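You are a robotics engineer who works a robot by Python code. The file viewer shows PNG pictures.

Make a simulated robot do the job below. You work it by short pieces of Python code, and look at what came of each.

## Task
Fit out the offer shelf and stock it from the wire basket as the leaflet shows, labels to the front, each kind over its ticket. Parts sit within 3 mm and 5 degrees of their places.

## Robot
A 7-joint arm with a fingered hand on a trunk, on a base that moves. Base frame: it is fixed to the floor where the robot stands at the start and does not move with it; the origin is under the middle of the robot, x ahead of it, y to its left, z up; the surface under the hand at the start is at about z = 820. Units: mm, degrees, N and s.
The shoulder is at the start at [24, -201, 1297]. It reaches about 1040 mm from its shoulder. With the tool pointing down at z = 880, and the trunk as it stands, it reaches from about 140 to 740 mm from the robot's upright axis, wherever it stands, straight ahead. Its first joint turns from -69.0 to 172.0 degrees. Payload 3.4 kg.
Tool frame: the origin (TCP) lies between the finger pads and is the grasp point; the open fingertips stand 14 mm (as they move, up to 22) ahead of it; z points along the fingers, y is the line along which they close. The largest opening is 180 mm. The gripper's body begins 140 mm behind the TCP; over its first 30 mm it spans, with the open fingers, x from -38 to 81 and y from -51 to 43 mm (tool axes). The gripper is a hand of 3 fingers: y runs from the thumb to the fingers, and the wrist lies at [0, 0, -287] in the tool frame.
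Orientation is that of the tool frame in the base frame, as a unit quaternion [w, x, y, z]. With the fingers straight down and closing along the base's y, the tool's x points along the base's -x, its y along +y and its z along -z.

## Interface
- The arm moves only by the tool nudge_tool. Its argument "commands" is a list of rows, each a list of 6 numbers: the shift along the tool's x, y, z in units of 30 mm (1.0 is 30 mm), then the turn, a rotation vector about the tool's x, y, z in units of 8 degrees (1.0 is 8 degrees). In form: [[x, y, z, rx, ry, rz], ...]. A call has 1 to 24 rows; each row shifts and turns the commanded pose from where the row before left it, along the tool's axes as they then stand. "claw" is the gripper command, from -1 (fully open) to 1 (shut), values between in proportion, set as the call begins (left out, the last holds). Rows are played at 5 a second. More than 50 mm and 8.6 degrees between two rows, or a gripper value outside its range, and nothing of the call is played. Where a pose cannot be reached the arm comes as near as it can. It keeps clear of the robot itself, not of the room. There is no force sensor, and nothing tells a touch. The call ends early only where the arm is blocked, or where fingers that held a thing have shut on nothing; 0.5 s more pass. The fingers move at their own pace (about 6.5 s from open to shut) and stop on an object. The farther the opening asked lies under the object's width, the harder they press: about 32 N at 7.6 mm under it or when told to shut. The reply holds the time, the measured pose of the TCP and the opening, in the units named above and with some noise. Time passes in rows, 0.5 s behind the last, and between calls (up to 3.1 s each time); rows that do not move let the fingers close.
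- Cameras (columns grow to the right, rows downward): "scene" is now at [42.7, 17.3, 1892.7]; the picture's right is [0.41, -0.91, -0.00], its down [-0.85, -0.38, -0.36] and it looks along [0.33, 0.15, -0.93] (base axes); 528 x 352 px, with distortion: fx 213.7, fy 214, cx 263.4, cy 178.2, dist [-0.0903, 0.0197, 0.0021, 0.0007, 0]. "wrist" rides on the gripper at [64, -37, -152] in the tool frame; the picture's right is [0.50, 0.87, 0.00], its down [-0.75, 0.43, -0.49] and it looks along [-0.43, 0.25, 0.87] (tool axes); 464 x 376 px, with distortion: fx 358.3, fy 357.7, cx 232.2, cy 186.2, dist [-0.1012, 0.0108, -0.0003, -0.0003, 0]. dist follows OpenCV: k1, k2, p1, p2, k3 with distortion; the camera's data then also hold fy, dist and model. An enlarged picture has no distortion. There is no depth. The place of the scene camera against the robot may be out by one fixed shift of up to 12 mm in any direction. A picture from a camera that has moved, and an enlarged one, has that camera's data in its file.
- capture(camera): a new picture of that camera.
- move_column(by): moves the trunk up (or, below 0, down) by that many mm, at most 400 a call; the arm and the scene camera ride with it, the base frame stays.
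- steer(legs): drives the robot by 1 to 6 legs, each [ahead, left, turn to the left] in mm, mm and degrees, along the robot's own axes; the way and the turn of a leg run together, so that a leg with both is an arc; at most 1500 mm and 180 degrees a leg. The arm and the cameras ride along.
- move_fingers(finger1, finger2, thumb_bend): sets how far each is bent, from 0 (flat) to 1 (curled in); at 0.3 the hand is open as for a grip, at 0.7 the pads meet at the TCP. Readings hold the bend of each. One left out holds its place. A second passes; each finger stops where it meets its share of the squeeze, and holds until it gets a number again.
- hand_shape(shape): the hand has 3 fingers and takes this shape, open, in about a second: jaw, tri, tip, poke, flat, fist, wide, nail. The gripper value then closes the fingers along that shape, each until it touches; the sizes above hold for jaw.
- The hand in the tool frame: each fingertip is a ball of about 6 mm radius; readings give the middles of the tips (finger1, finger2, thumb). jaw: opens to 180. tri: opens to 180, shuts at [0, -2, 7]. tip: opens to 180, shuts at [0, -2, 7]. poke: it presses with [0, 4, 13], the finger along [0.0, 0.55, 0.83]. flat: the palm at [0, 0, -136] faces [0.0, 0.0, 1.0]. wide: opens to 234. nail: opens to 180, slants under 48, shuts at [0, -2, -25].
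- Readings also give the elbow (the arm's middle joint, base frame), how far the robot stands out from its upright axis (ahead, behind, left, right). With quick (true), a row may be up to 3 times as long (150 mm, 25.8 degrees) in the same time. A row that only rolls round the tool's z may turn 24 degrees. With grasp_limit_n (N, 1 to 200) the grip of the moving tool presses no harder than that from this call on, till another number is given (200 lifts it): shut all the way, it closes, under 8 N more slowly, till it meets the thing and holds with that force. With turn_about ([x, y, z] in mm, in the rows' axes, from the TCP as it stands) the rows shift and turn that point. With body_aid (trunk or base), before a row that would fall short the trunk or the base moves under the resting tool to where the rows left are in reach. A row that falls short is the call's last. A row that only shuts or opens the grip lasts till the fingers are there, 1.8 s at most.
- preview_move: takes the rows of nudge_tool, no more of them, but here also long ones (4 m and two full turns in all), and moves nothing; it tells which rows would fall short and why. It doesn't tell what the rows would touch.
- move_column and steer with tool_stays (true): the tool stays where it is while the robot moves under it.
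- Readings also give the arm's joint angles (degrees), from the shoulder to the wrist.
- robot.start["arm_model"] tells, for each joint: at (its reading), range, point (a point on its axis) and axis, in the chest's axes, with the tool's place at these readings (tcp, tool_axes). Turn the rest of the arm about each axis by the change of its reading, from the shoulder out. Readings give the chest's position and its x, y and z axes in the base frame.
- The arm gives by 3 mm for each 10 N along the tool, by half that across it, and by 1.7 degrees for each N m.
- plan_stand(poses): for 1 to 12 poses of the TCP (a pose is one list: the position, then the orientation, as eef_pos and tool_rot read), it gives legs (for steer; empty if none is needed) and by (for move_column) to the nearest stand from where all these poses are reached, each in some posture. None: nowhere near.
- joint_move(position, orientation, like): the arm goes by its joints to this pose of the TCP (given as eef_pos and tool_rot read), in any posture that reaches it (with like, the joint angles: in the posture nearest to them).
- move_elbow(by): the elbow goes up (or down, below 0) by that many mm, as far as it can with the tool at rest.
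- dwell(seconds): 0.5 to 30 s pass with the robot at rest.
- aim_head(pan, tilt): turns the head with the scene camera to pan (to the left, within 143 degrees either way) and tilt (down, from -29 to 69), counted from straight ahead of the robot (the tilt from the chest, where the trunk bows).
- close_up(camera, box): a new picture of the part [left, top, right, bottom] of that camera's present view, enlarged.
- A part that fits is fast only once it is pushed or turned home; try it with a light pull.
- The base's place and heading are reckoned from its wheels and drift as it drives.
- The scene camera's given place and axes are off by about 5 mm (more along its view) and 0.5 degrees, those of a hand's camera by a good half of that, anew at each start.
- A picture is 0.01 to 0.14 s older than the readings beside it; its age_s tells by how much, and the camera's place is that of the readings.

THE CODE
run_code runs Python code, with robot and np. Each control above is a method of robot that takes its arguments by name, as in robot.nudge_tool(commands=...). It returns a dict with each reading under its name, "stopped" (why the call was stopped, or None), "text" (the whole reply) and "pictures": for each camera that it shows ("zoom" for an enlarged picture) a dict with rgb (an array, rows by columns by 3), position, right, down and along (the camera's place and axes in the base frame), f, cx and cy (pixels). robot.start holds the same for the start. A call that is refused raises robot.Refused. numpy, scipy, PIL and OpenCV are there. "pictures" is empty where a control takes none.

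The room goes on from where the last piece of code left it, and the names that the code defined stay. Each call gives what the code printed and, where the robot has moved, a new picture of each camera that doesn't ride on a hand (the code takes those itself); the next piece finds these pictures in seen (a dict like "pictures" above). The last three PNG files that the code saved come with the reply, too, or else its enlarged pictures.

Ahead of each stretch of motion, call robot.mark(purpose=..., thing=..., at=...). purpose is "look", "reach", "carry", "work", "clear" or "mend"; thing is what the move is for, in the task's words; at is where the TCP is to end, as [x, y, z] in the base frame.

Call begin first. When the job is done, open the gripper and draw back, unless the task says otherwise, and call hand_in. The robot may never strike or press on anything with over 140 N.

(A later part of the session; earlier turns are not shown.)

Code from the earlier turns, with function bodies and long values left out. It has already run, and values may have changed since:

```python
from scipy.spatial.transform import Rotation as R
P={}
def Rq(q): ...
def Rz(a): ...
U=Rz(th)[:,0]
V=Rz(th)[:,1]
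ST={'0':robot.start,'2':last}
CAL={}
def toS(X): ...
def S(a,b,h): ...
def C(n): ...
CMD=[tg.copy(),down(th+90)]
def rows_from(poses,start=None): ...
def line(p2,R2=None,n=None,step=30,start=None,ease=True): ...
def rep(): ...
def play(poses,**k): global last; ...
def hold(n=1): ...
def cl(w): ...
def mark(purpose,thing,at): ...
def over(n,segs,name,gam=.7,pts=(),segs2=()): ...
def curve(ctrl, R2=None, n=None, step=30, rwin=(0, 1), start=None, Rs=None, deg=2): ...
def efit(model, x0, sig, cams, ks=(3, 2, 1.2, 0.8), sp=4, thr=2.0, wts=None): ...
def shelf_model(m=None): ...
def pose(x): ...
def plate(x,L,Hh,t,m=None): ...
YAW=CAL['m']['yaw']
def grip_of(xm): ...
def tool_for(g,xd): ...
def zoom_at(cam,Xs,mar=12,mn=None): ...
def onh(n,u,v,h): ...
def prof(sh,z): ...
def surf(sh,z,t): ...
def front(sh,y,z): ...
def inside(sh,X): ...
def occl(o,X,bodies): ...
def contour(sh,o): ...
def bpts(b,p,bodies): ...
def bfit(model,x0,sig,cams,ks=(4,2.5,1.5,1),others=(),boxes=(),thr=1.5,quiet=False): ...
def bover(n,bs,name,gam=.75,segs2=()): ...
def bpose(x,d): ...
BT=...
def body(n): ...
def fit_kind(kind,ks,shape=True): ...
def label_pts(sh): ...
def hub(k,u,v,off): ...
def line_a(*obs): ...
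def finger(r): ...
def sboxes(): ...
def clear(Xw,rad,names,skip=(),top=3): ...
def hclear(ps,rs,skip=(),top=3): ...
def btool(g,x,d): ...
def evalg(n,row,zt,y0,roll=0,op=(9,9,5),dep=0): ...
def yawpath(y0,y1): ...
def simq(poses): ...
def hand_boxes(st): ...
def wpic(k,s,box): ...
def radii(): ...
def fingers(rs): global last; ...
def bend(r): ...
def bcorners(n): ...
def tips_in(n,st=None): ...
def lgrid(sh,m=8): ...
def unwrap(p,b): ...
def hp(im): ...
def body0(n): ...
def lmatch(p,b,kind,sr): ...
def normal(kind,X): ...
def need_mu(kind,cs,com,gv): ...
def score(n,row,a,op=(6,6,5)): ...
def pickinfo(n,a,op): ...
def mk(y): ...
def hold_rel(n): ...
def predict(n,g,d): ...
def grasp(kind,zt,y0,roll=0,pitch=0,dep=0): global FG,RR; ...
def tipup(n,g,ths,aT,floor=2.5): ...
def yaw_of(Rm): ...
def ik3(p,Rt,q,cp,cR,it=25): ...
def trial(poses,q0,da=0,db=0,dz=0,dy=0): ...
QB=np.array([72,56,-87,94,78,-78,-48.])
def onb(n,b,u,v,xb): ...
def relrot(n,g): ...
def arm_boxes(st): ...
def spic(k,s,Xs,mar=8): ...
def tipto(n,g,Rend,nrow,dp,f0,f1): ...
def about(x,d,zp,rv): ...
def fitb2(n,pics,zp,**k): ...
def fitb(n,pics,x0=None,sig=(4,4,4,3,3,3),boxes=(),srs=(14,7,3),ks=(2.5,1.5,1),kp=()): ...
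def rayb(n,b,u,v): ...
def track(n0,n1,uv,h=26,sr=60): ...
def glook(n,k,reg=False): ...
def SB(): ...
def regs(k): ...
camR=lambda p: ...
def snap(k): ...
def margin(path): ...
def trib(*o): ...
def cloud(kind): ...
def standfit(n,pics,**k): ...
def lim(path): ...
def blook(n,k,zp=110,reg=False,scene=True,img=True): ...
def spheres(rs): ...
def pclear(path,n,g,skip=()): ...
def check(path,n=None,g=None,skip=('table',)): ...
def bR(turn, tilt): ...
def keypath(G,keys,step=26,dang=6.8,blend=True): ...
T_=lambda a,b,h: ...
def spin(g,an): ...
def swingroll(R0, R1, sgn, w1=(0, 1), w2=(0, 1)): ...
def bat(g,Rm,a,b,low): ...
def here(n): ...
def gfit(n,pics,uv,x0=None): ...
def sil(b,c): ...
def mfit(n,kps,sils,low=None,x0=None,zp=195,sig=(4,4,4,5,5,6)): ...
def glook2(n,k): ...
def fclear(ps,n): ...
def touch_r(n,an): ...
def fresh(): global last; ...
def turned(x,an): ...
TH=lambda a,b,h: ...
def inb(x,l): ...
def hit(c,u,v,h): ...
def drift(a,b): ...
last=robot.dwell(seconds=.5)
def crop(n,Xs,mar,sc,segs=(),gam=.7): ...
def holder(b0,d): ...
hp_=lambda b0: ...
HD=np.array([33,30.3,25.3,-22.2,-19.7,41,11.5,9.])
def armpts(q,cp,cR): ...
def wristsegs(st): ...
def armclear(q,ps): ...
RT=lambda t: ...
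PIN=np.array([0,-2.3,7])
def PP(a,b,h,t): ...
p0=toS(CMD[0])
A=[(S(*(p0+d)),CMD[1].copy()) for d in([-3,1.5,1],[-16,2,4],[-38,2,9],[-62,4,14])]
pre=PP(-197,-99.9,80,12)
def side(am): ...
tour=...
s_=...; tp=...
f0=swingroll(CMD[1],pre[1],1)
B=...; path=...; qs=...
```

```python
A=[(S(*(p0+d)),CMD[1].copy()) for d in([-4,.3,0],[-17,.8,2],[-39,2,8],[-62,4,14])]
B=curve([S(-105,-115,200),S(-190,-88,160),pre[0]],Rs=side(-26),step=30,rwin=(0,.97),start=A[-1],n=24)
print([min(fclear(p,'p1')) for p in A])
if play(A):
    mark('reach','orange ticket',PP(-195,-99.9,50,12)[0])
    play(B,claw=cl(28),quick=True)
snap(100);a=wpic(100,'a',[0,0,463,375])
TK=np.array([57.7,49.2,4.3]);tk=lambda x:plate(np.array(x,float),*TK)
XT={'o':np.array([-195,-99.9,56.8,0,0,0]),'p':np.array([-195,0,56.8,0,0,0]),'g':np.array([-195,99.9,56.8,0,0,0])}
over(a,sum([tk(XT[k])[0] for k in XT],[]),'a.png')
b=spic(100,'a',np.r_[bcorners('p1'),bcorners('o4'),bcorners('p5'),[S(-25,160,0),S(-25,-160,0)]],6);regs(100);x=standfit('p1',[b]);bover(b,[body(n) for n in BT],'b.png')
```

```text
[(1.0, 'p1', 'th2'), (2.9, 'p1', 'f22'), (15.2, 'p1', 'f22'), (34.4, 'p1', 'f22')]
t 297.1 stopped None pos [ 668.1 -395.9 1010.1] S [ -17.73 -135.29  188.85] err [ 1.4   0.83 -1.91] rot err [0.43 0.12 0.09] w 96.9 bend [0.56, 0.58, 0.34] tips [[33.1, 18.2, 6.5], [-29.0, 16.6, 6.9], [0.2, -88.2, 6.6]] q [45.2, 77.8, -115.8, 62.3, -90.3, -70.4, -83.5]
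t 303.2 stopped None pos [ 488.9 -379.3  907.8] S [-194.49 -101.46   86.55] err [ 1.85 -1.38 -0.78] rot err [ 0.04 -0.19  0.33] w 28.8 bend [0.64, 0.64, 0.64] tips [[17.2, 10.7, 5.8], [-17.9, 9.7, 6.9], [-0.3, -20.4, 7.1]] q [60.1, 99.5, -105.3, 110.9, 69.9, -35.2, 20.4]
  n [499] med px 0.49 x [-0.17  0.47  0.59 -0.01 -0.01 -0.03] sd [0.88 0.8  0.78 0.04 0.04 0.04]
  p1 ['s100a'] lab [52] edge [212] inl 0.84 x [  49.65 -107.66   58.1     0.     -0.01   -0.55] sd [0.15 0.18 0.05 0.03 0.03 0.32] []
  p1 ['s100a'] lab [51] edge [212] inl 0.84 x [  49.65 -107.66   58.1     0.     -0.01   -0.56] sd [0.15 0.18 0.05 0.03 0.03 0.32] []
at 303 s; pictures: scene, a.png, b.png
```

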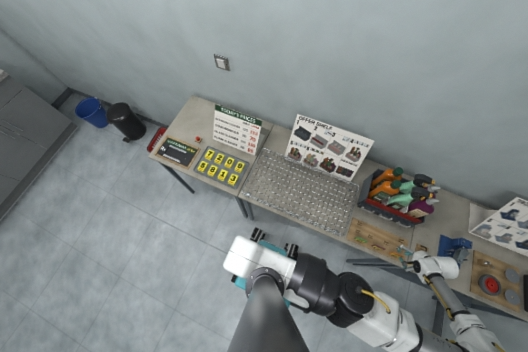

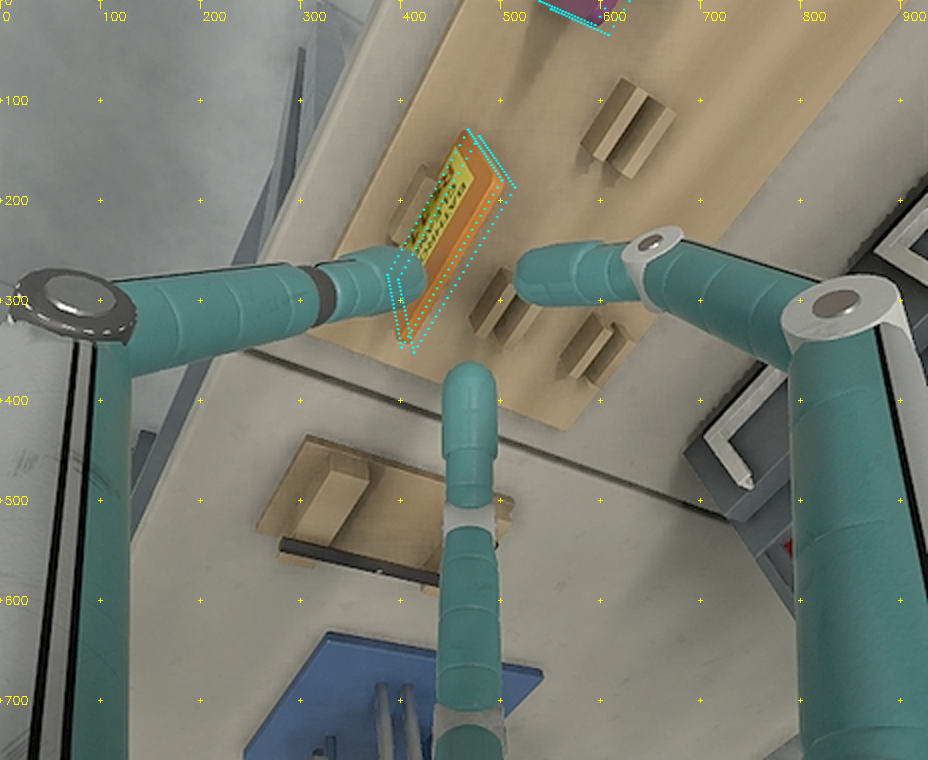

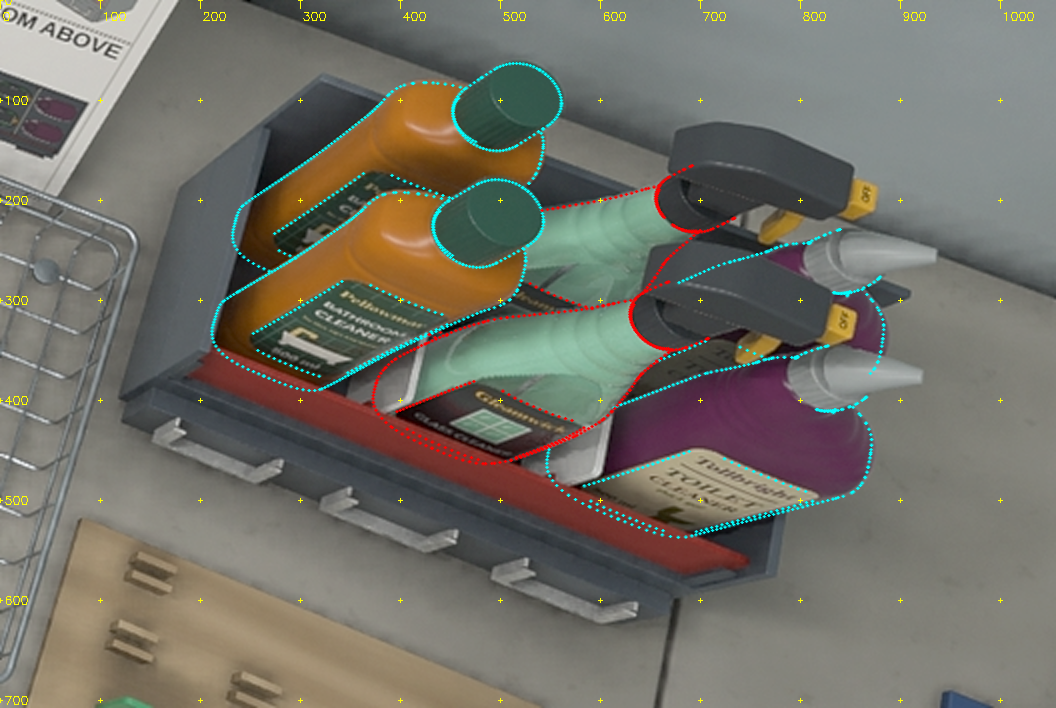

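```python
tc=lambda x:np.array([e for s in tk(x)[0] for e in s])
P['w100b']=zoom_at('wrist',tc(XT['o']),12);P['w100b']['occ']=hand_boxes(ST['100']);spic(100,'b',tc(XT['o']),4)
hb=hand_boxes(ST['100'])+arm_boxes(ST['100'])[:0]
clips=lambda b0:[(Rz(YAW),S(-195,b0,0),(-8,-13,0),(8,13,19))]
def mod(x):
    E,B=plate(np.r_[x[:3],0,x[3],x[4]],*x[5:8]);return E,B+hb+clips(-100)
def shifted(n,d):c=C(n);c=dict(c);c['position']=c['position']+Rz(YAW)@d;return c
x=efit(mod,[-195,-99.9,56.8,0,0,57.7,49.2,4.3,2,0,0],[2,2,2,2,2,2,2,1.5,2,2,1.5],lambda x:[shifted('w100b',x[8:]),C('s100b'),C('s99e')],ks=(4,3,2,1.2,.8))
over(shifted('w100b',x[8:]),mod(x)[0],'a.png');over('s100b',mod(x)[0],'b.png');print(CAL['se']['w100'])
```

```text
n [40, 49, 49] med px 0.5 x [-195.09 -100.31   56.58   -0.35    0.31   57.5    49.35    3.64    1.71   -0.4     0.38] sd [0.42 1.14 1.6  0.26 0.2  1.83 1.06 0.09 0.55 0.67 1.37]
[-0.25 -0.08  0.39 -0.05 -0.02  0.05]
at 303 s; pictures: a.png, b.png
```

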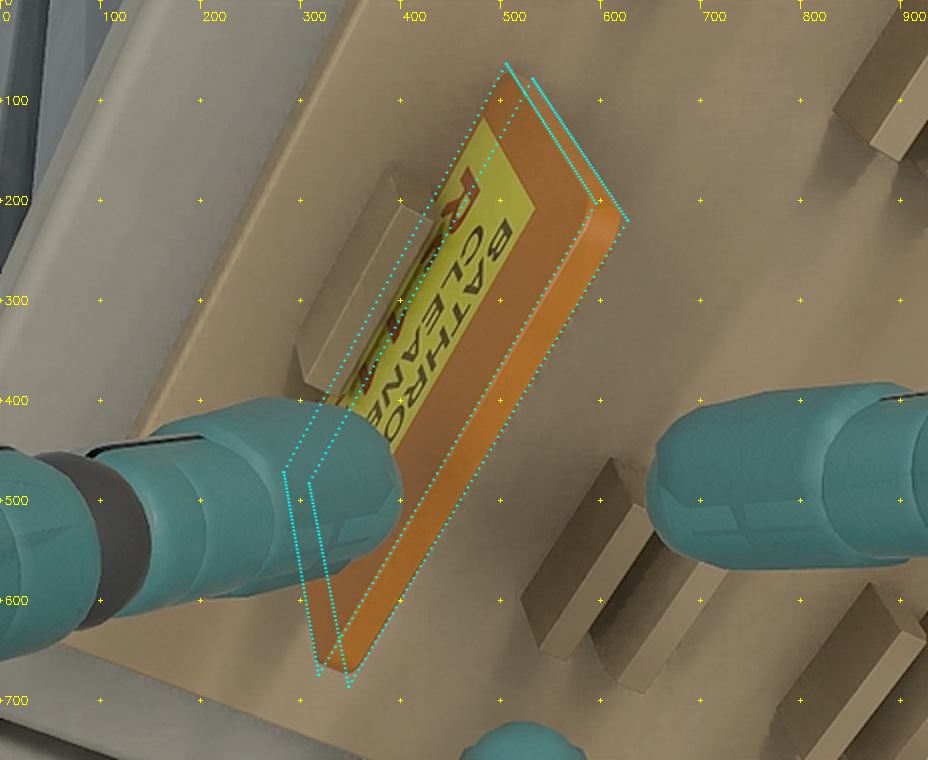

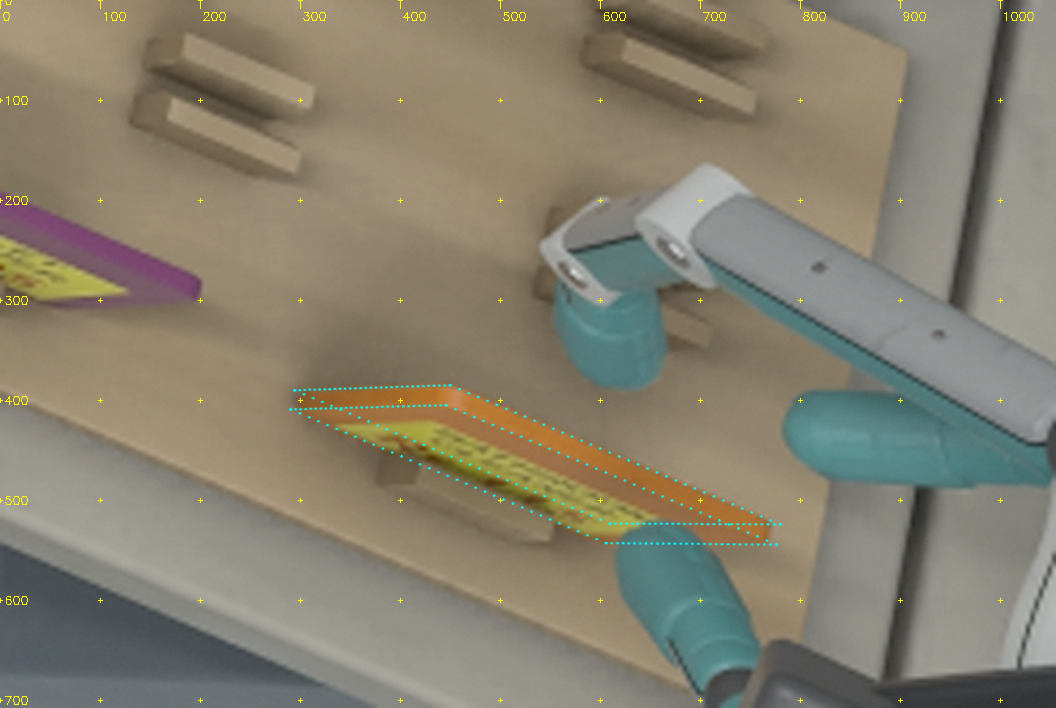

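```python
TK=np.array([57.6,49.3,3.64]);XT['o']=np.array([-195.1,-100.2,56.6,0,0,0])
pk=PP(-195.1-2.3,-100.2+1.2,48.7,12)
play(line(*pk,n=3),claw=cl(22));play(hold(1),claw=1,grasp_limit_n=14)
snap(101);P['w101b']=zoom_at('wrist',tc(XT['o']),12);P['w101b']['occ']=hand_boxes(ST['101']);spic(101,'b',tc(XT['o']),4)
def tfit(k,pics,x0,extra=(),sig=(2,2,2,3,5,4),ks=(5,3,2,1.2,.8)):
    hb=hand_boxes(ST[str(k)])
    def mod(x):
        E,B=tk(x[:6]);return E,B+hb+list(extra)
    x=efit(mod,np.r_[x0,0,0,0],np.r_[sig,1.2,1.2,1.2],lambda x:[shifted(n,x[6:]) if n[0]=='w' else C(n) for n in pics],ks=ks)
    for n,f in zip(pics,('a.png','b.png')):over(shifted(n,x[6:]) if n[0]=='w' else n,mod(x)[0],f)
    return x
x=tfit(101,['w101b','s101b'],XT['o'],clips(-100))
```

```text
t 304.3 stopped None pos [ 486.5 -376.9  875.5] S [-196.65  -98.84   54.25] err [-0.06  0.16 -1.78] rot err [ 0.21 -0.02  0.26] w 23.0 bend [0.65, 0.65, 0.65] tips [[15.9, 8.2, 8.1], [-15.2, 8.8, 7.3], [0.2, -18.6, 7.1]] q [57.9, 96.2, -107.8, 107.6, 67.4, -30.8, 23.1]
t 306.7 stopped None pos [ 487.  -377.2  875.9] S [-196.18  -99.18   54.65] err [ 0.44 -0.14 -1.38] rot err [ 0.21 -0.02  0.26] w 2.9 bend [0.7, 0.7, 0.69] tips [[4.3, 3.9, 7.2], [-3.4, 3.8, 6.8], [-0.7, -6.9, 6.9]] q [58.0, 96.2, -107.6, 107.6, 67.7, -31.0, 22.9]
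  n [35, 28] med px 0.59 x [-195.53 -100.96   57.02    0.63   -1.3    -0.64    1.57   -1.09    0.87] sd [0.34 0.75 1.11 0.36 0.27 0.28 0.41 0.69 1.03]
at 307 s; pictures: scene, a.png, b.png
```

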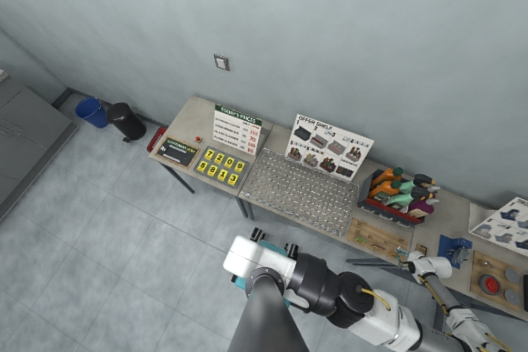

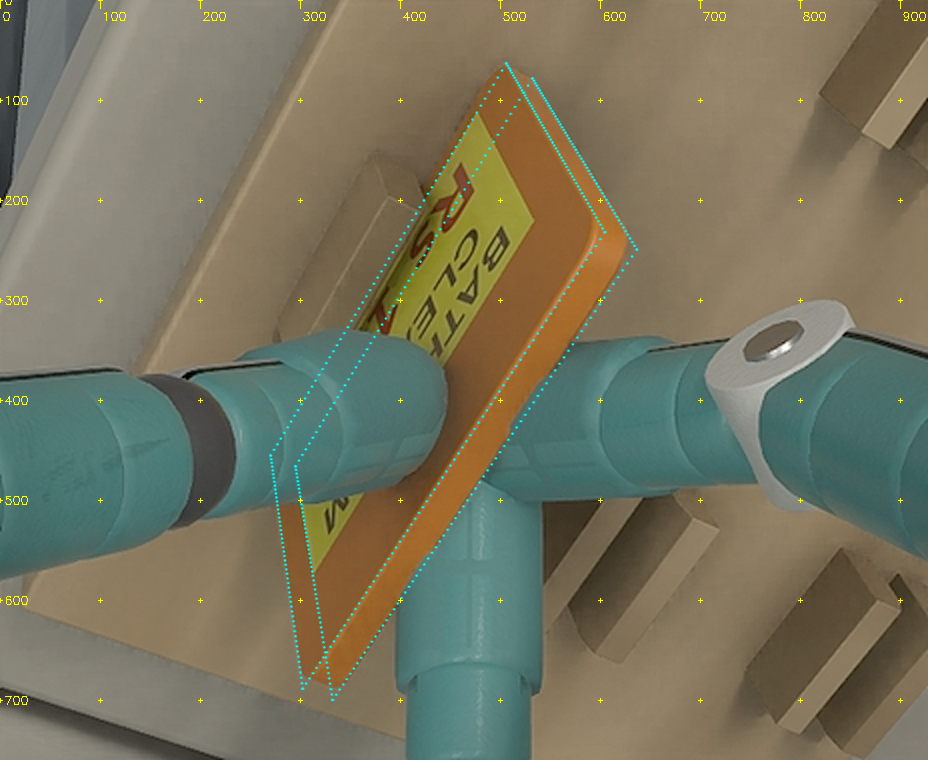

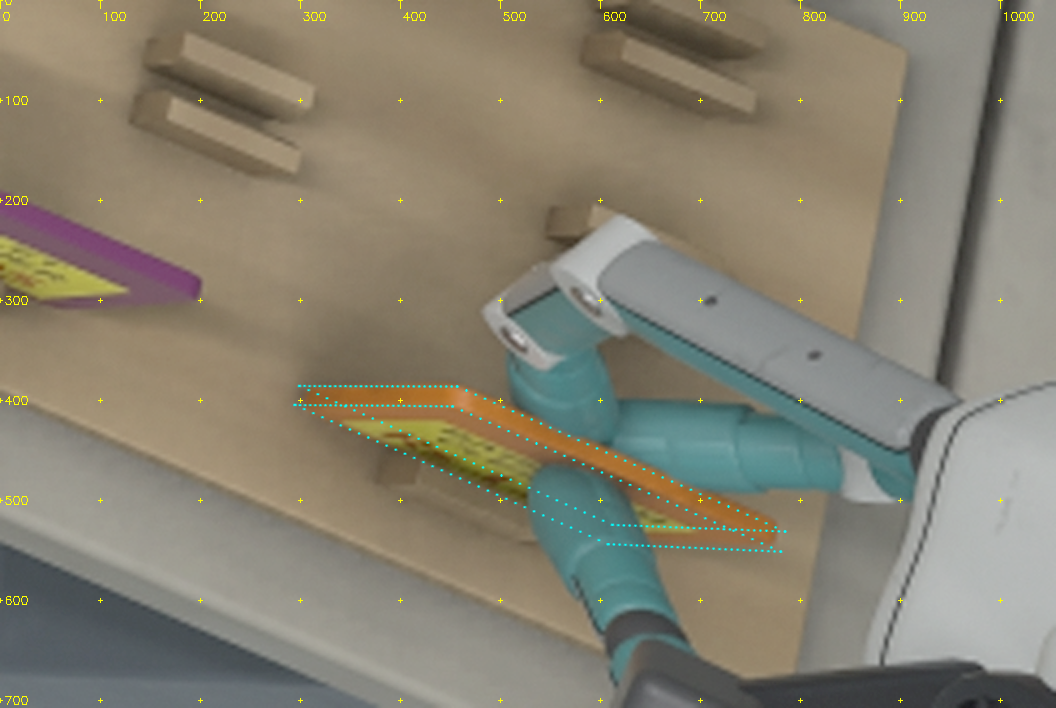

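```python
def tclear(path,g):
    X=np.array([[0,b_,h_] for b_ in np.linspace(-28.8,28.8,7) for h_ in(-49.3,-25,0)]);out=[]
    for p,Rm in path:
        Rb=Rm@g[1].T;Xw=(X-g[0])@Rb.T+p;out.append(clear(Xw,np.full(len(X),1.8),X[:,2],skip=['table'],top=1)[0][:2])
    return min(out)
def tgo(k,b0,via):
    global GT
    GT=grip_of(XT[k]);up_=(CMD[0]+[0,0,7],CMD[1].copy());tg=tool_for(GT,[-19.5,b0,100,0,0,0]);tg=(tg[0],RT(12))
    path=[up_]+curve([CMD[0]+[0,0,38]]+[S(*v) for v in via]+[tg[0]],tg[1],step=28,start=up_)
    qs=simq(path);print(tclear(path,GT),min(armclear(q,p) for q,p in zip(qs,path)))
    if check(path):play(path)
def tpred():
    Rm=CMD[1]@GT[1].T;return np.r_[toS(CMD[0]-Rm@GT[0]),np.degrees(R.from_matrix(Rz(YAW).T@Rm).as_rotvec())]
def tshots(k,b0):
    snap(k);X=np.r_[tc(tpred()),hp_(b0)];P[f'w{k}b']=zoom_at('wrist',X,10);P[f'w{k}b']['occ']=hand_boxes(ST[str(k)]);spic(k,'b',X,2);wpic(k,'a',[0,0,463,375]);return [f'w{k}b',f's{k}b']
XT['o']=x[:6]-np.r_[2.0,-1,0,0,0,0]
mark('carry','orange ticket',PP(-16.6,105.7,53,15)[0])
tgo('o',105.7,[(-130,-50,100),(-55,98,104)])
pics=tshots(102,105.7);over(pics[0],tk(tpred())[0],'a.png',segs2=holder(105.7,HD)[0]);over(pics[1],tk(tpred())[0],'b.png',segs2=holder(105.7,HD)[0]);over('w102a',shelf_model()[0],'c.png')
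```

```text
(8.7, 'bar') (207.7, 'divL', 'wrist')
rows 12 lim (np.float64(33.6), np.float64(0.0)) preview True joints (np.float64(0.0), array([109.,  49.,  40.,  28.,  94.,  59., 123.])) (8.5, 'rail', 'f12')
t 309.9 stopped None pos [ 643.9 -154.5  919.1] S [-18.5  107.32  97.85] err [ 0.04  0.67 -1.12] rot err [ 0.22 -0.19  0.19] w 2.9 bend [0.7, 0.7, 0.69] tips [[3.5, 4.0, 6.4], [-3.4, 3.8, 6.8], [-0.7, -6.9, 6.9]] q [66.9, 73.1, -101.0, 113.2, 58.3, -54.9, 50.9]
at 310 s; pictures: scene, a.png, b.png, c.png
```

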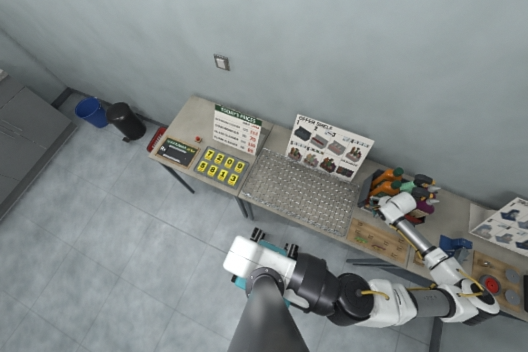

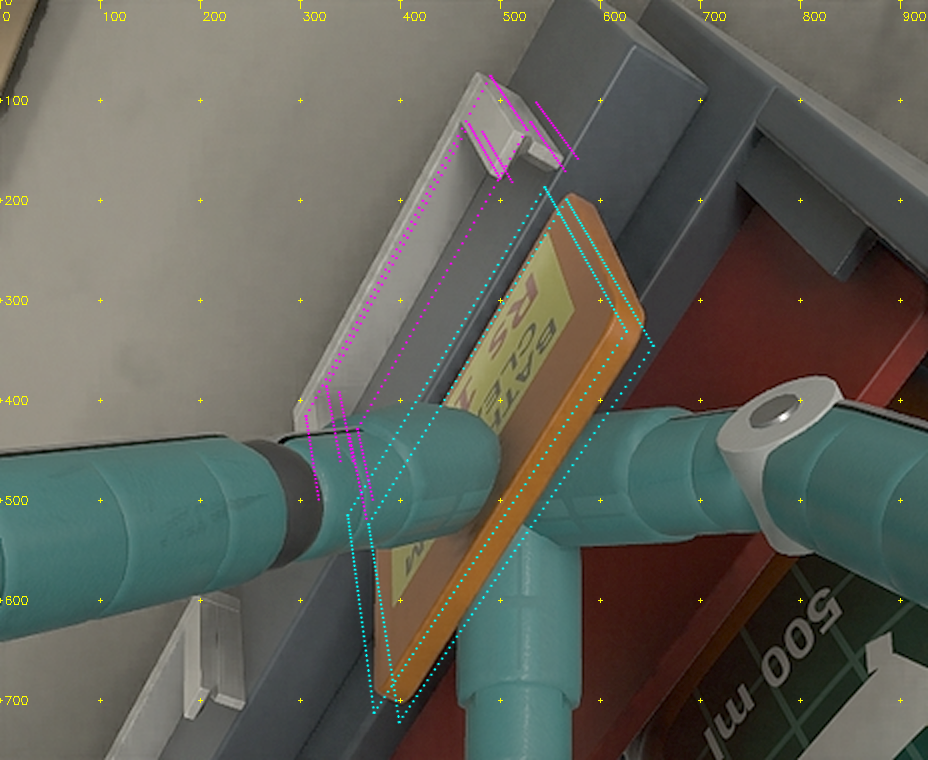

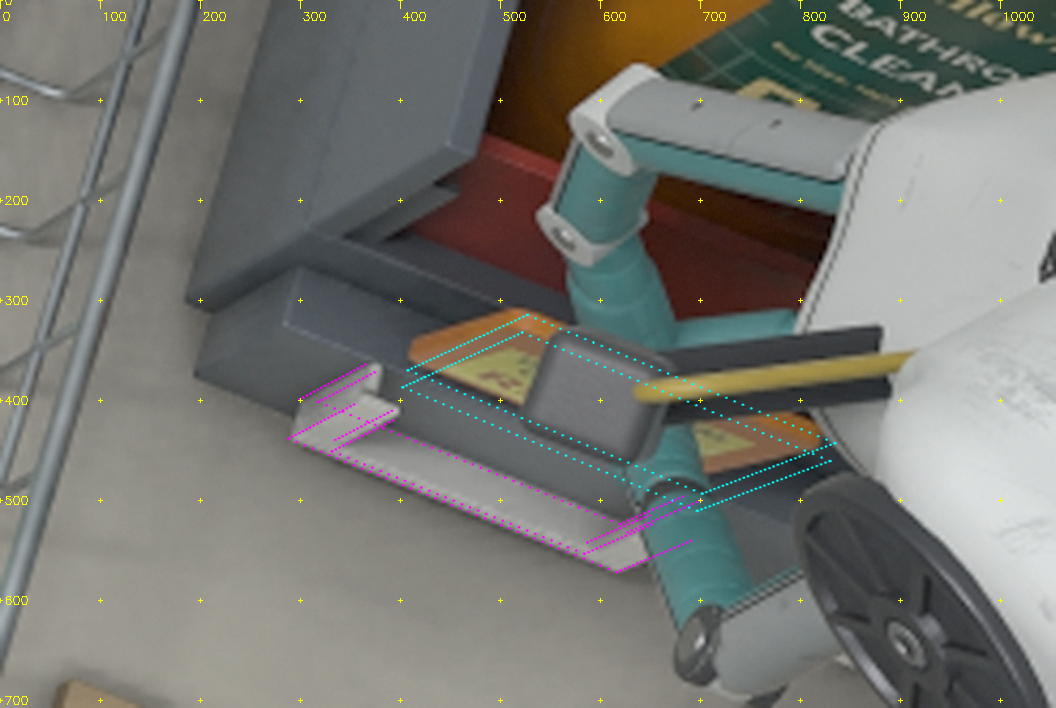

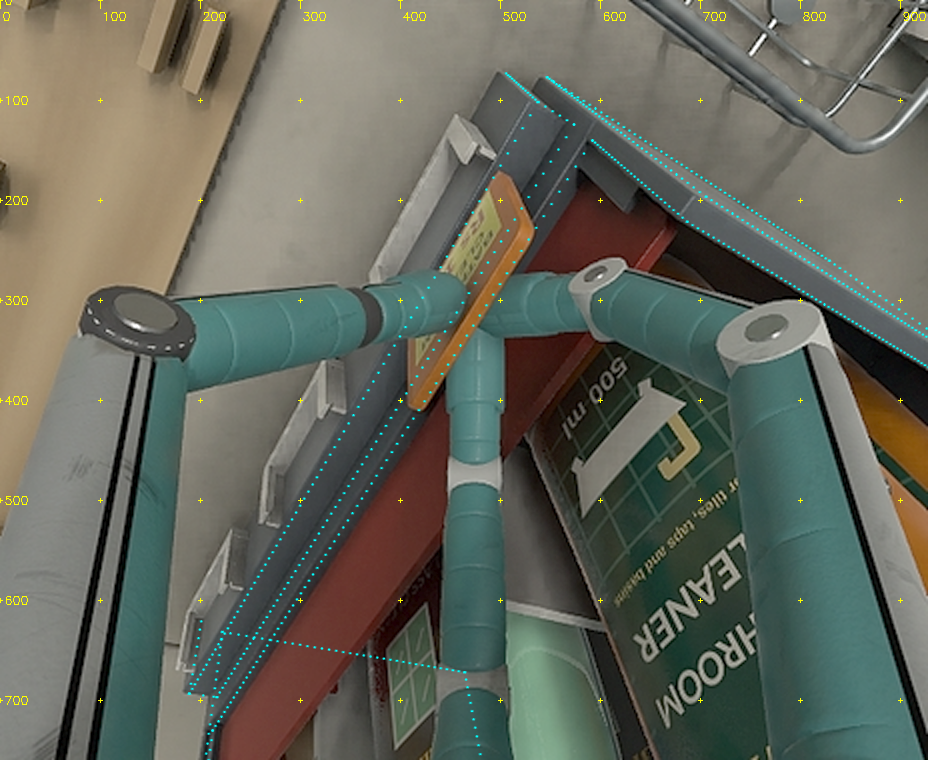

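```python
def cambox(st):return [(Rq(st['tool_rot']),np.array(st['eef_pos']),(20,-62,-200),(92,-8,-140))]
def hreg(k,pics,dims=False):
    global HD
    st=ST[str(k)];oc=hand_boxes(st)+[(body(m)[1],body(m)[2],(-26,-46,0),(26,46,265)) for m in BT];E0,B0=shelf_model()
    Rm,p=pose(tpred());oc+=[(Rm,p,(-8,-32,-52),(12,32,3))]+[b for kk in DONE for b in tk(XT[kk])[1]]
    def mod(x):
        d=HD+(np.r_[x[9:14],0,x[14:16]] if dims else 0);E=[e for e in E0 if max(toS(e[0])[0],toS(e[1])[0])<5];B=B0+oc
        for b0 in(105.7,0,-105.7):e,b=holder(b0,d);E=E+e;B=B+b
        return E,B
    def cams(x):
        out=[]
        for n in pics+[f'w{k}a']:
            c=shifted(n,x[:3] if n[0]=='w' else x[6:9])
            if n[0]=='w':
                Q=R.from_rotvec(np.radians(x[3:6])).as_matrix()
                for a in('right','down','along'):c[a]=Q@c[a]
            else:c['occ']=list(c.get('occ',[]))+cambox(st)
            out.append(c)
        return out
    sig=[2,2,1.5,.15,.15,.15,.8,.8,.5]+([.6]*7 if dims else [])
    x=efit(mod,np.zeros(len(sig)),sig,cams,ks=(3,2,1.2,.8,.6),sp=2.5)
    if dims:HD=HD+np.r_[x[9:14],0,x[14:16]];print(HD)
    return cams(x)
DONE=[]
def hfit(k,pics,b0,x0,dims=False,ks=(5,3,2,1.2,.8)):
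    cs=hreg(k,pics,dims);hb=hand_boxes(ST[str(k)])+shelf_model()[1]+holder(b0,HD)[1]
    def mod(x):E,B=tk(x);return E,B+hb
    x=efit(mod,x0,(2,2,2,2,5,3),lambda x:cs[:2],ks=ks,sp=1.5)
    for c,f in zip(cs,('a.png','b.png')):over(c,tk(x)[0],f,segs2=holder(b0,HD)[0])
    Rm,p=pose(x);print('bottom corners',[toS(p+Rm@[0,s*TK[0]/2,-TK[1]]).round(1) for s in(1,-1)],'want a',(HD[4]-13.5)/2,'b',b0+TK[0]/2,b0-TK[0]/2);return x
x=hfit(102,pics,105.7,tpred()+[-.5,0,0,0,-8,0],dims=True);print(tpred())
```

```text
n [210, 120, 360] med px 0.51 x [ 1.98  0.32 -0.3   0.05 -0.17  0.17  0.2   0.4  -0.06  0.2  -0.14  1.    0.24  0.83 -1.86  0.33] sd [0.57 0.19 0.45 0.05 0.15 0.04 0.24 0.19 0.48 0.09 0.53 0.13 0.12 0.36 0.48 0.42]
[ 33.2   30.16  26.3  -21.96 -18.87  41.     9.64   9.33]
  n [108, 0] med px 0.45 x [-18.81 108.31 101.1    0.59  -7.17   0.77] sd [0.32 0.21 0.77 0.23 0.13 0.18]
bottom corners [array([-13.1, 137.7,  52.5]), array([-12.3,  80.1,  51.9])] want a -16.186851674890523 b 134.5 76.9
[-19.53 105.7   99.97   0.63  -1.3   -0.64]
at 310 s; pictures: a.png, b.png
```

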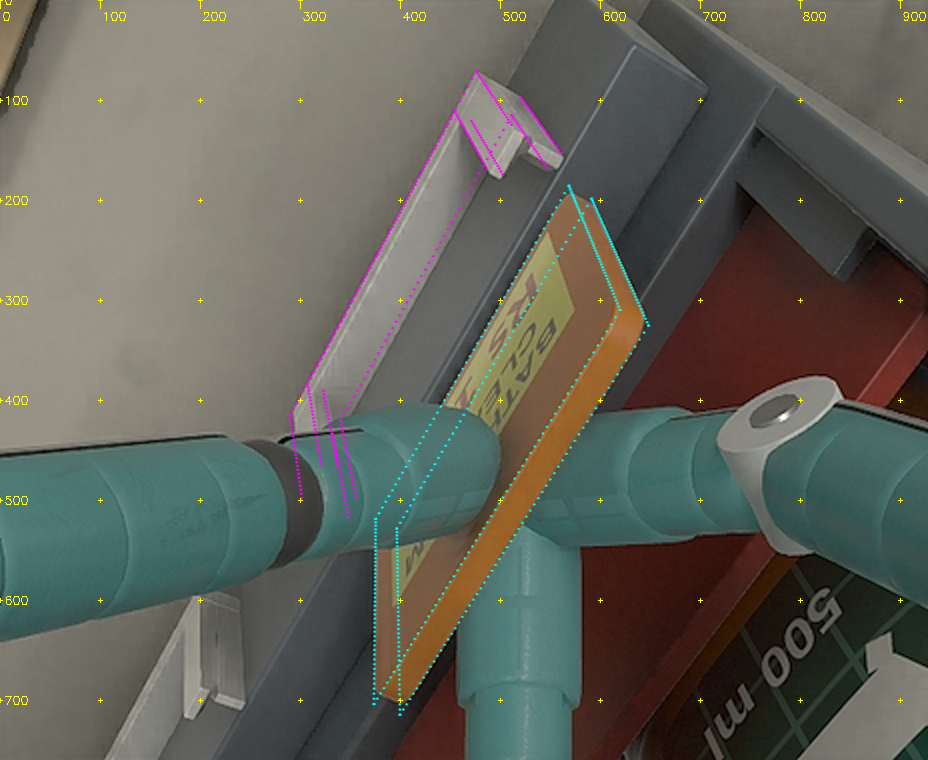

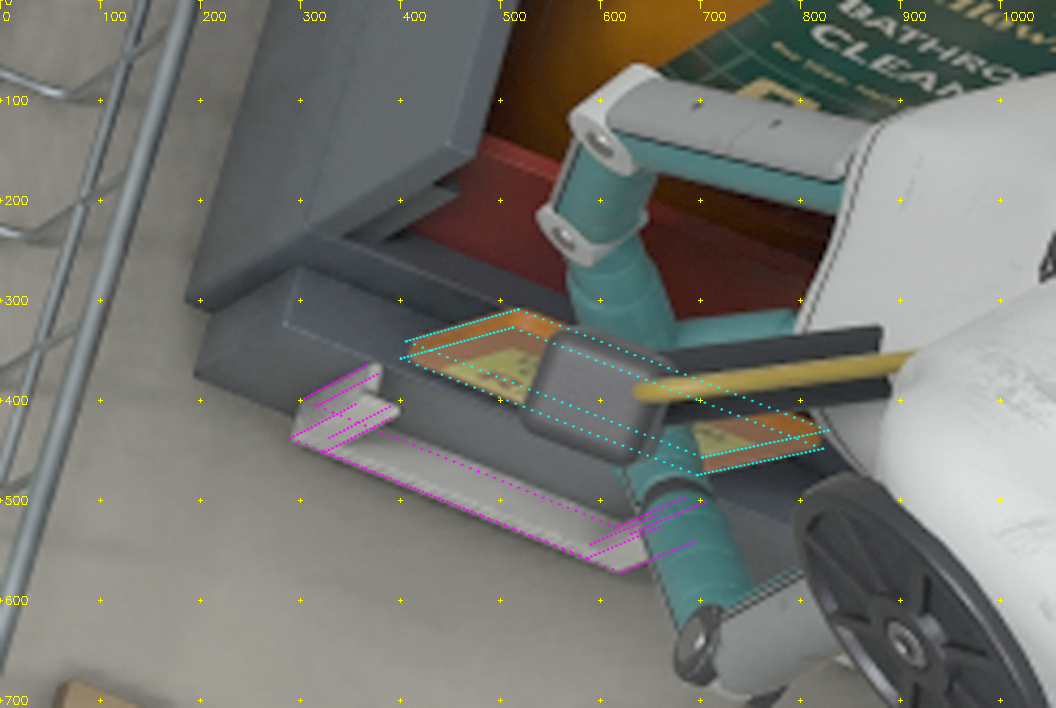

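```python
HD=np.array([33.1,30.3,25.8,-22,-19.5,41,11.5,9.2])
P['w102c']=zoom_at('wrist',np.array([S(-23,125,10),S(-12,140,42),S(-23,140,10),S(-12,125,42)]),8);P['w102d']=zoom_at('wrist',np.array([S(-23,22,10),S(-12,35,42),S(-23,35,10),S(-12,22,42)]),8)
cs=hreg(102,['w102c','w102d','w102b','s102b'])
over(cs[0],[],'a.png',segs2=holder(105.7,HD)[0]);over(cs[1],[],'b.png',segs2=holder(0,HD)[0])
```

```text
n [65, 72, 206, 116, 321] med px 0.96 x [ 0.63  0.14  0.06  0.08 -0.39  0.33  0.08  0.39  0.01] sd [0.45 0.16 0.24 0.04 0.11 0.03 0.23 0.19 0.47]
at 310 s; pictures: a.png, b.png
```

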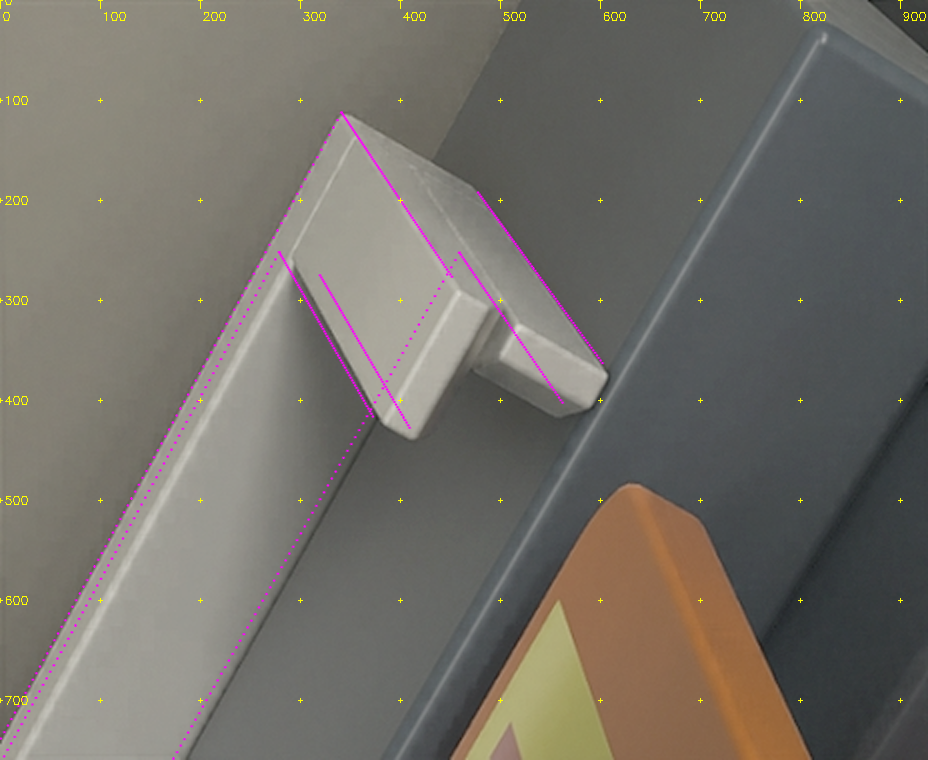

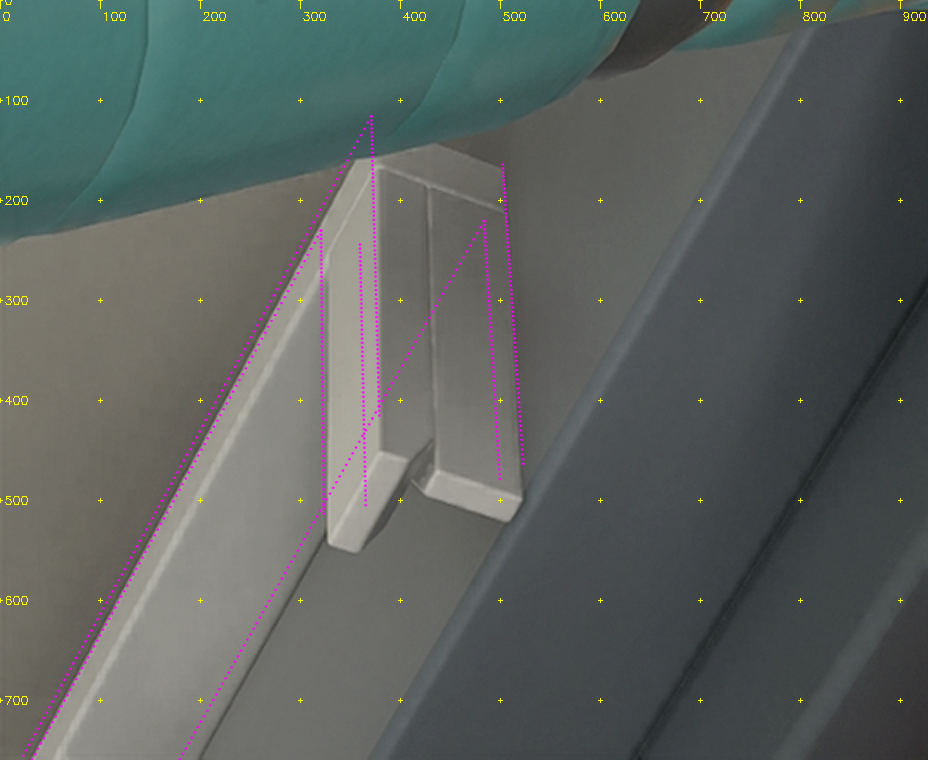

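```python
HD=np.array([33.1,29.7,25.8,-22,-18.6,41,14.2,10.])
cs=hreg(102,['w102c','w102d','w102b','s102b'],dims=True);HD[1]=HD[0]-3.4;HD[4]=-18.6
x=hfit(102,pics,105.7,x);XT['o']=x;GT=grip_of(x)
def foot_to(a,b,h,ry):
    Rm,_=pose(np.array([0,0,0,0,ry,0.]));return tool_for(GT,np.r_[toS(S(a,b,h)+Rm[:,2]*TK[1]),0,ry,0])
tg=foot_to(-17,105.7,43.5,-5);print(hclear(tg,None,top=2),hclear(foot_to(-16.3,105.7,30,-5),None,top=2))
play(line(*tg,n=2));pics=tshots(103,105.7);x=hfit(103,pics,105.7,tpred(),ks=(3,2,1.2,.8))
```

```text
n [64, 71, 206, 118, 361] med px 0.52 x [ 2.43  0.31 -0.36  0.07 -0.1   0.11  0.32  0.44 -0.09  0.19 -0.06  0.56  0.23 -0.03 -4.79 -0.63] sd [0.44 0.18 0.24 0.05 0.12 0.02 0.25 0.2  0.48 0.05 0.55 0.07 0.06 0.28 0.3  0.3 ]
[ 33.29  29.64  26.36 -21.77 -18.63  41.     9.41   9.37]
  n [207, 119, 365] med px 0.49 x [ 1.76  0.37 -0.85  0.06 -0.3   0.14  0.31  0.44 -0.1 ] sd [0.55 0.18 0.38 0.05 0.14 0.04 0.24 0.19 0.48]
  n [108, 0] med px 0.46 x [-18.85 108.38 100.97   0.56  -7.32   0.78] sd [0.33 0.22 0.8  0.23 0.13 0.18]
bottom corners [array([-13. , 137.7,  52.3]), array([-12.2,  80.1,  51.8])] want a -16.05 b 134.5 76.9
[(6.7, 'rail', 'f12'), (15.5, 'divL', 'f21')] [(4.1, 'rail', 'f11'), (11.7, 'wallL', 'f11')]
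t 310.7 stopped None pos [ 642.8 -157.7  912.5] S [-19.91 104.24  91.25] err [1.22 0.41 0.62] rot err [0.34 0.05 0.52] w 2.9 bend [0.7, 0.7, 0.69] tips [[3.5, 4.0, 6.4], [-3.4, 3.8, 6.8], [-0.7, -6.9, 6.9]] q [67.1, 71.6, -100.9, 111.1, 61.0, -56.7, 49.7]
  n [191, 140, 416] med px 0.49 x [ 1.13  0.12 -1.23  0.15 -0.33  0.17  0.5   0.3  -0.03] sd [0.54 0.2  0.37 0.06 0.14 0.04 0.2  0.18 0.48]
  n [110, 0] med px 0.55 x [-21.03 105.16  92.71   0.05  -5.63   0.12] sd [0.28 0.21 0.73 0.28 0.13 0.17]
bottom corners [array([-16.3, 134. ,  43.7]), array([-16.1,  76.4,  43.6])] want a -16.05 b 134.5 76.9
at 311 s; pictures: scene, a.png, b.png
```

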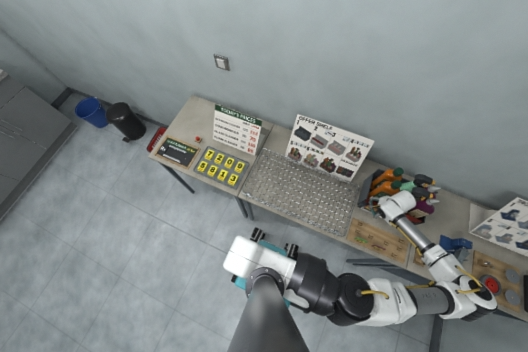

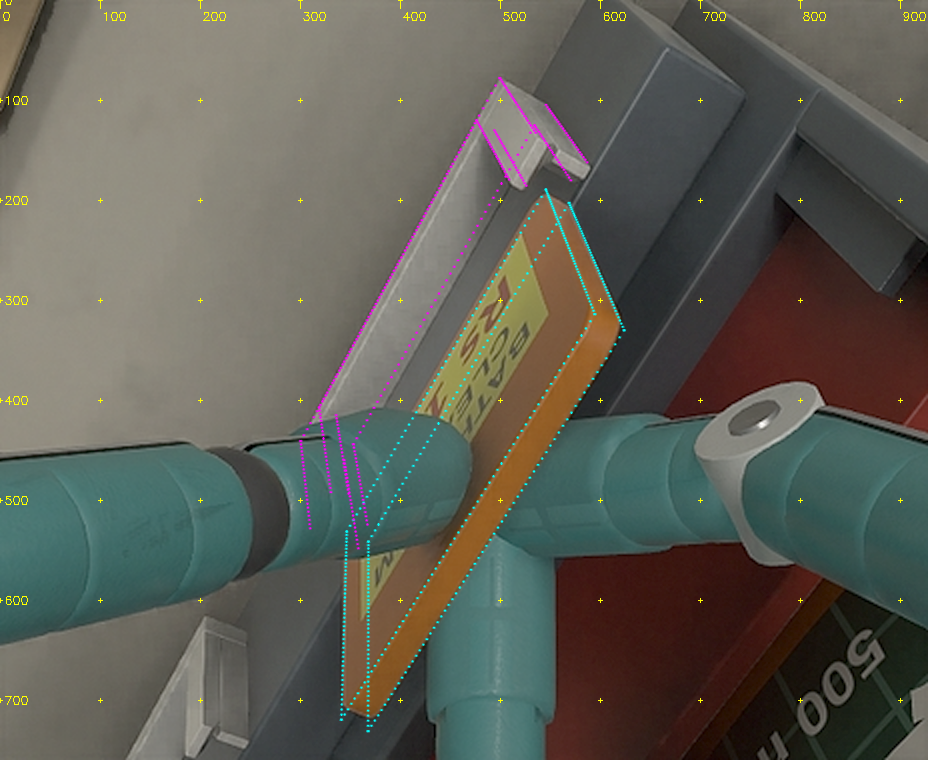

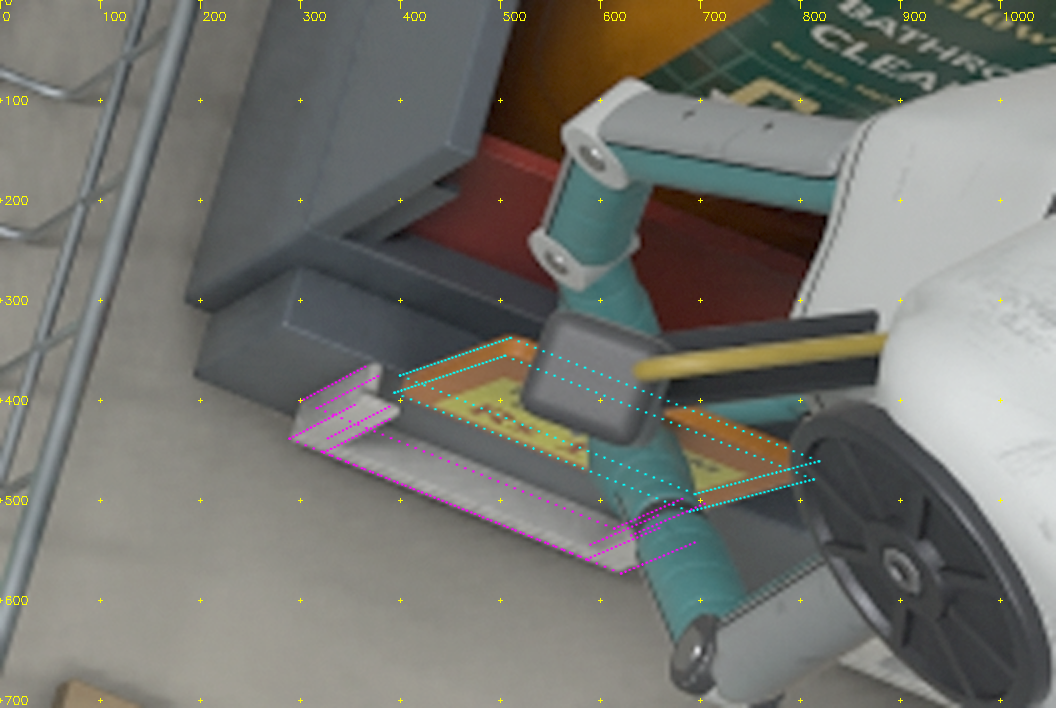

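```python
print(x,PIN,HD,TK,DONE,XT)
print(toS(CMD[0]))
print({k:v for k,v in last.items() if k not in('pictures','text')})
```

```text
[-21.03 105.16  92.71   0.05  -5.63   0.12] [ 0.  -2.3  7. ] [ 33.29  29.89  26.36 -21.77 -18.6   41.     9.41   9.37] [57.6  49.3   3.64] [] {'o': array([-18.85, 108.38, 100.97,   0.56,  -7.32,   0.78]), 'p': array([-195. ,    0. ,   56.8,    0. ,    0. ,    0. ]), 'g': array([-195. ,   99.9,   56.8,    0. ,    0. ,    0. ])}
[-21.17 103.95  90.62]
{'stopped': None, 'time_s': 310.7, 'eef_pos': [642.8, -157.7, 912.5], 'tool_rot': [0.058, 0.671, 0.736, 0.061], 'width': 2.9, 'shape': 'jaw', 'bend': [0.7, 0.7, 0.69], 'fingertips': [[3.5, 4.0, 6.4], [-3.4, 3.8, 6.8], [-0.7, -6.9, 6.9]], 'joint angles': [67.1, 71.6, -100.9, 111.1, 61.0, -56.7, 49.7], 'elbow': [315.8, -335.3, 1364.3], "joints allow a turn about the tool's z of": [120.0, -230.0], 'trunk travel left (down, up)': [-533.0, 10.0], 'robot x, y, heading': [109.5, 205.0, 5.5], 'stands out': [525.0, 291.0, 265.0, 639.0], 'chest position': [114.7, 194.6, 1426.8], 'chest axes': [[0.9957, 0.0922, -0.002], [-0.0922, 0.9957, 0.0057], [0.0025, -0.0055, 1.0]], 'head pan, tilt': [24.0, 68.8]}
at 311 s; pictures: none, as the robot has not moved
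```

```python
XT['o']=x;GT=grip_of(x)
p1_=foot_to(-16.5,105.7,42,-5.3);p2_=foot_to(-16.4,105.7,35,-4.5)
mark('carry','orange ticket',PP(-16.1,104.6,55,15)[0])
path=line(*p1_,n=1)+line(*p2_,n=3,start=p1_)
print([toS(p[0]).round(1) for p in path])
if check(path):play(path)
k=104;pics=tshots(k,105.7);x=hfit(k,pics,105.7,tpred());print(tpred())
```

```text
[array([-21.2, 104.5,  89. ]), array([-21. , 104.5,  86.9]), array([-20.7, 104.5,  84.1]), array([-20.4, 104.5,  82.1])]
rows 4 lim (np.float64(2.8), np.float64(0.4)) preview True joints (np.float64(0.0), array([104.,  76.,  46.,  34., 102.,  58., 122.])) (3.7, 'rail', 'f11')
t 311.9 stopped None pos [ 642.1 -158.3  901.8] S [-20.66 103.71  80.55] err [-0.14 -0.79 -1.51] rot err [ 0.17 -0.11  0.12] w 2.9 bend [0.7, 0.7, 0.69] tips [[3.5, 4.0, 6.4], [-3.4, 3.8, 6.8], [-0.7, -6.9, 6.9]] q [66.5, 70.3, -101.0, 109.5, 61.5, -56.8, 49.6]
  n [177, 95, 390] med px 0.51 x [ 2.18  0.48 -0.9   0.06 -0.27  0.15  0.39  0.42  0.01] sd [0.51 0.19 0.36 0.05 0.14 0.04 0.26 0.21 0.48]
  n [105, 0] med px 0.52 x [-20.08 104.62  83.64   0.9   -4.91  -0.13] sd [0.32 0.25 0.95 0.26 0.14 0.21]
bottom corners [array([-15.8, 134.2,  35. ]), array([-15.9,  76.6,  34.1])] want a -16.05 b 134.5 76.9
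[-20.27 105.7   84.15   0.    -4.5    0.  ]
at 312 s; pictures: scene, a.png, b.png
```

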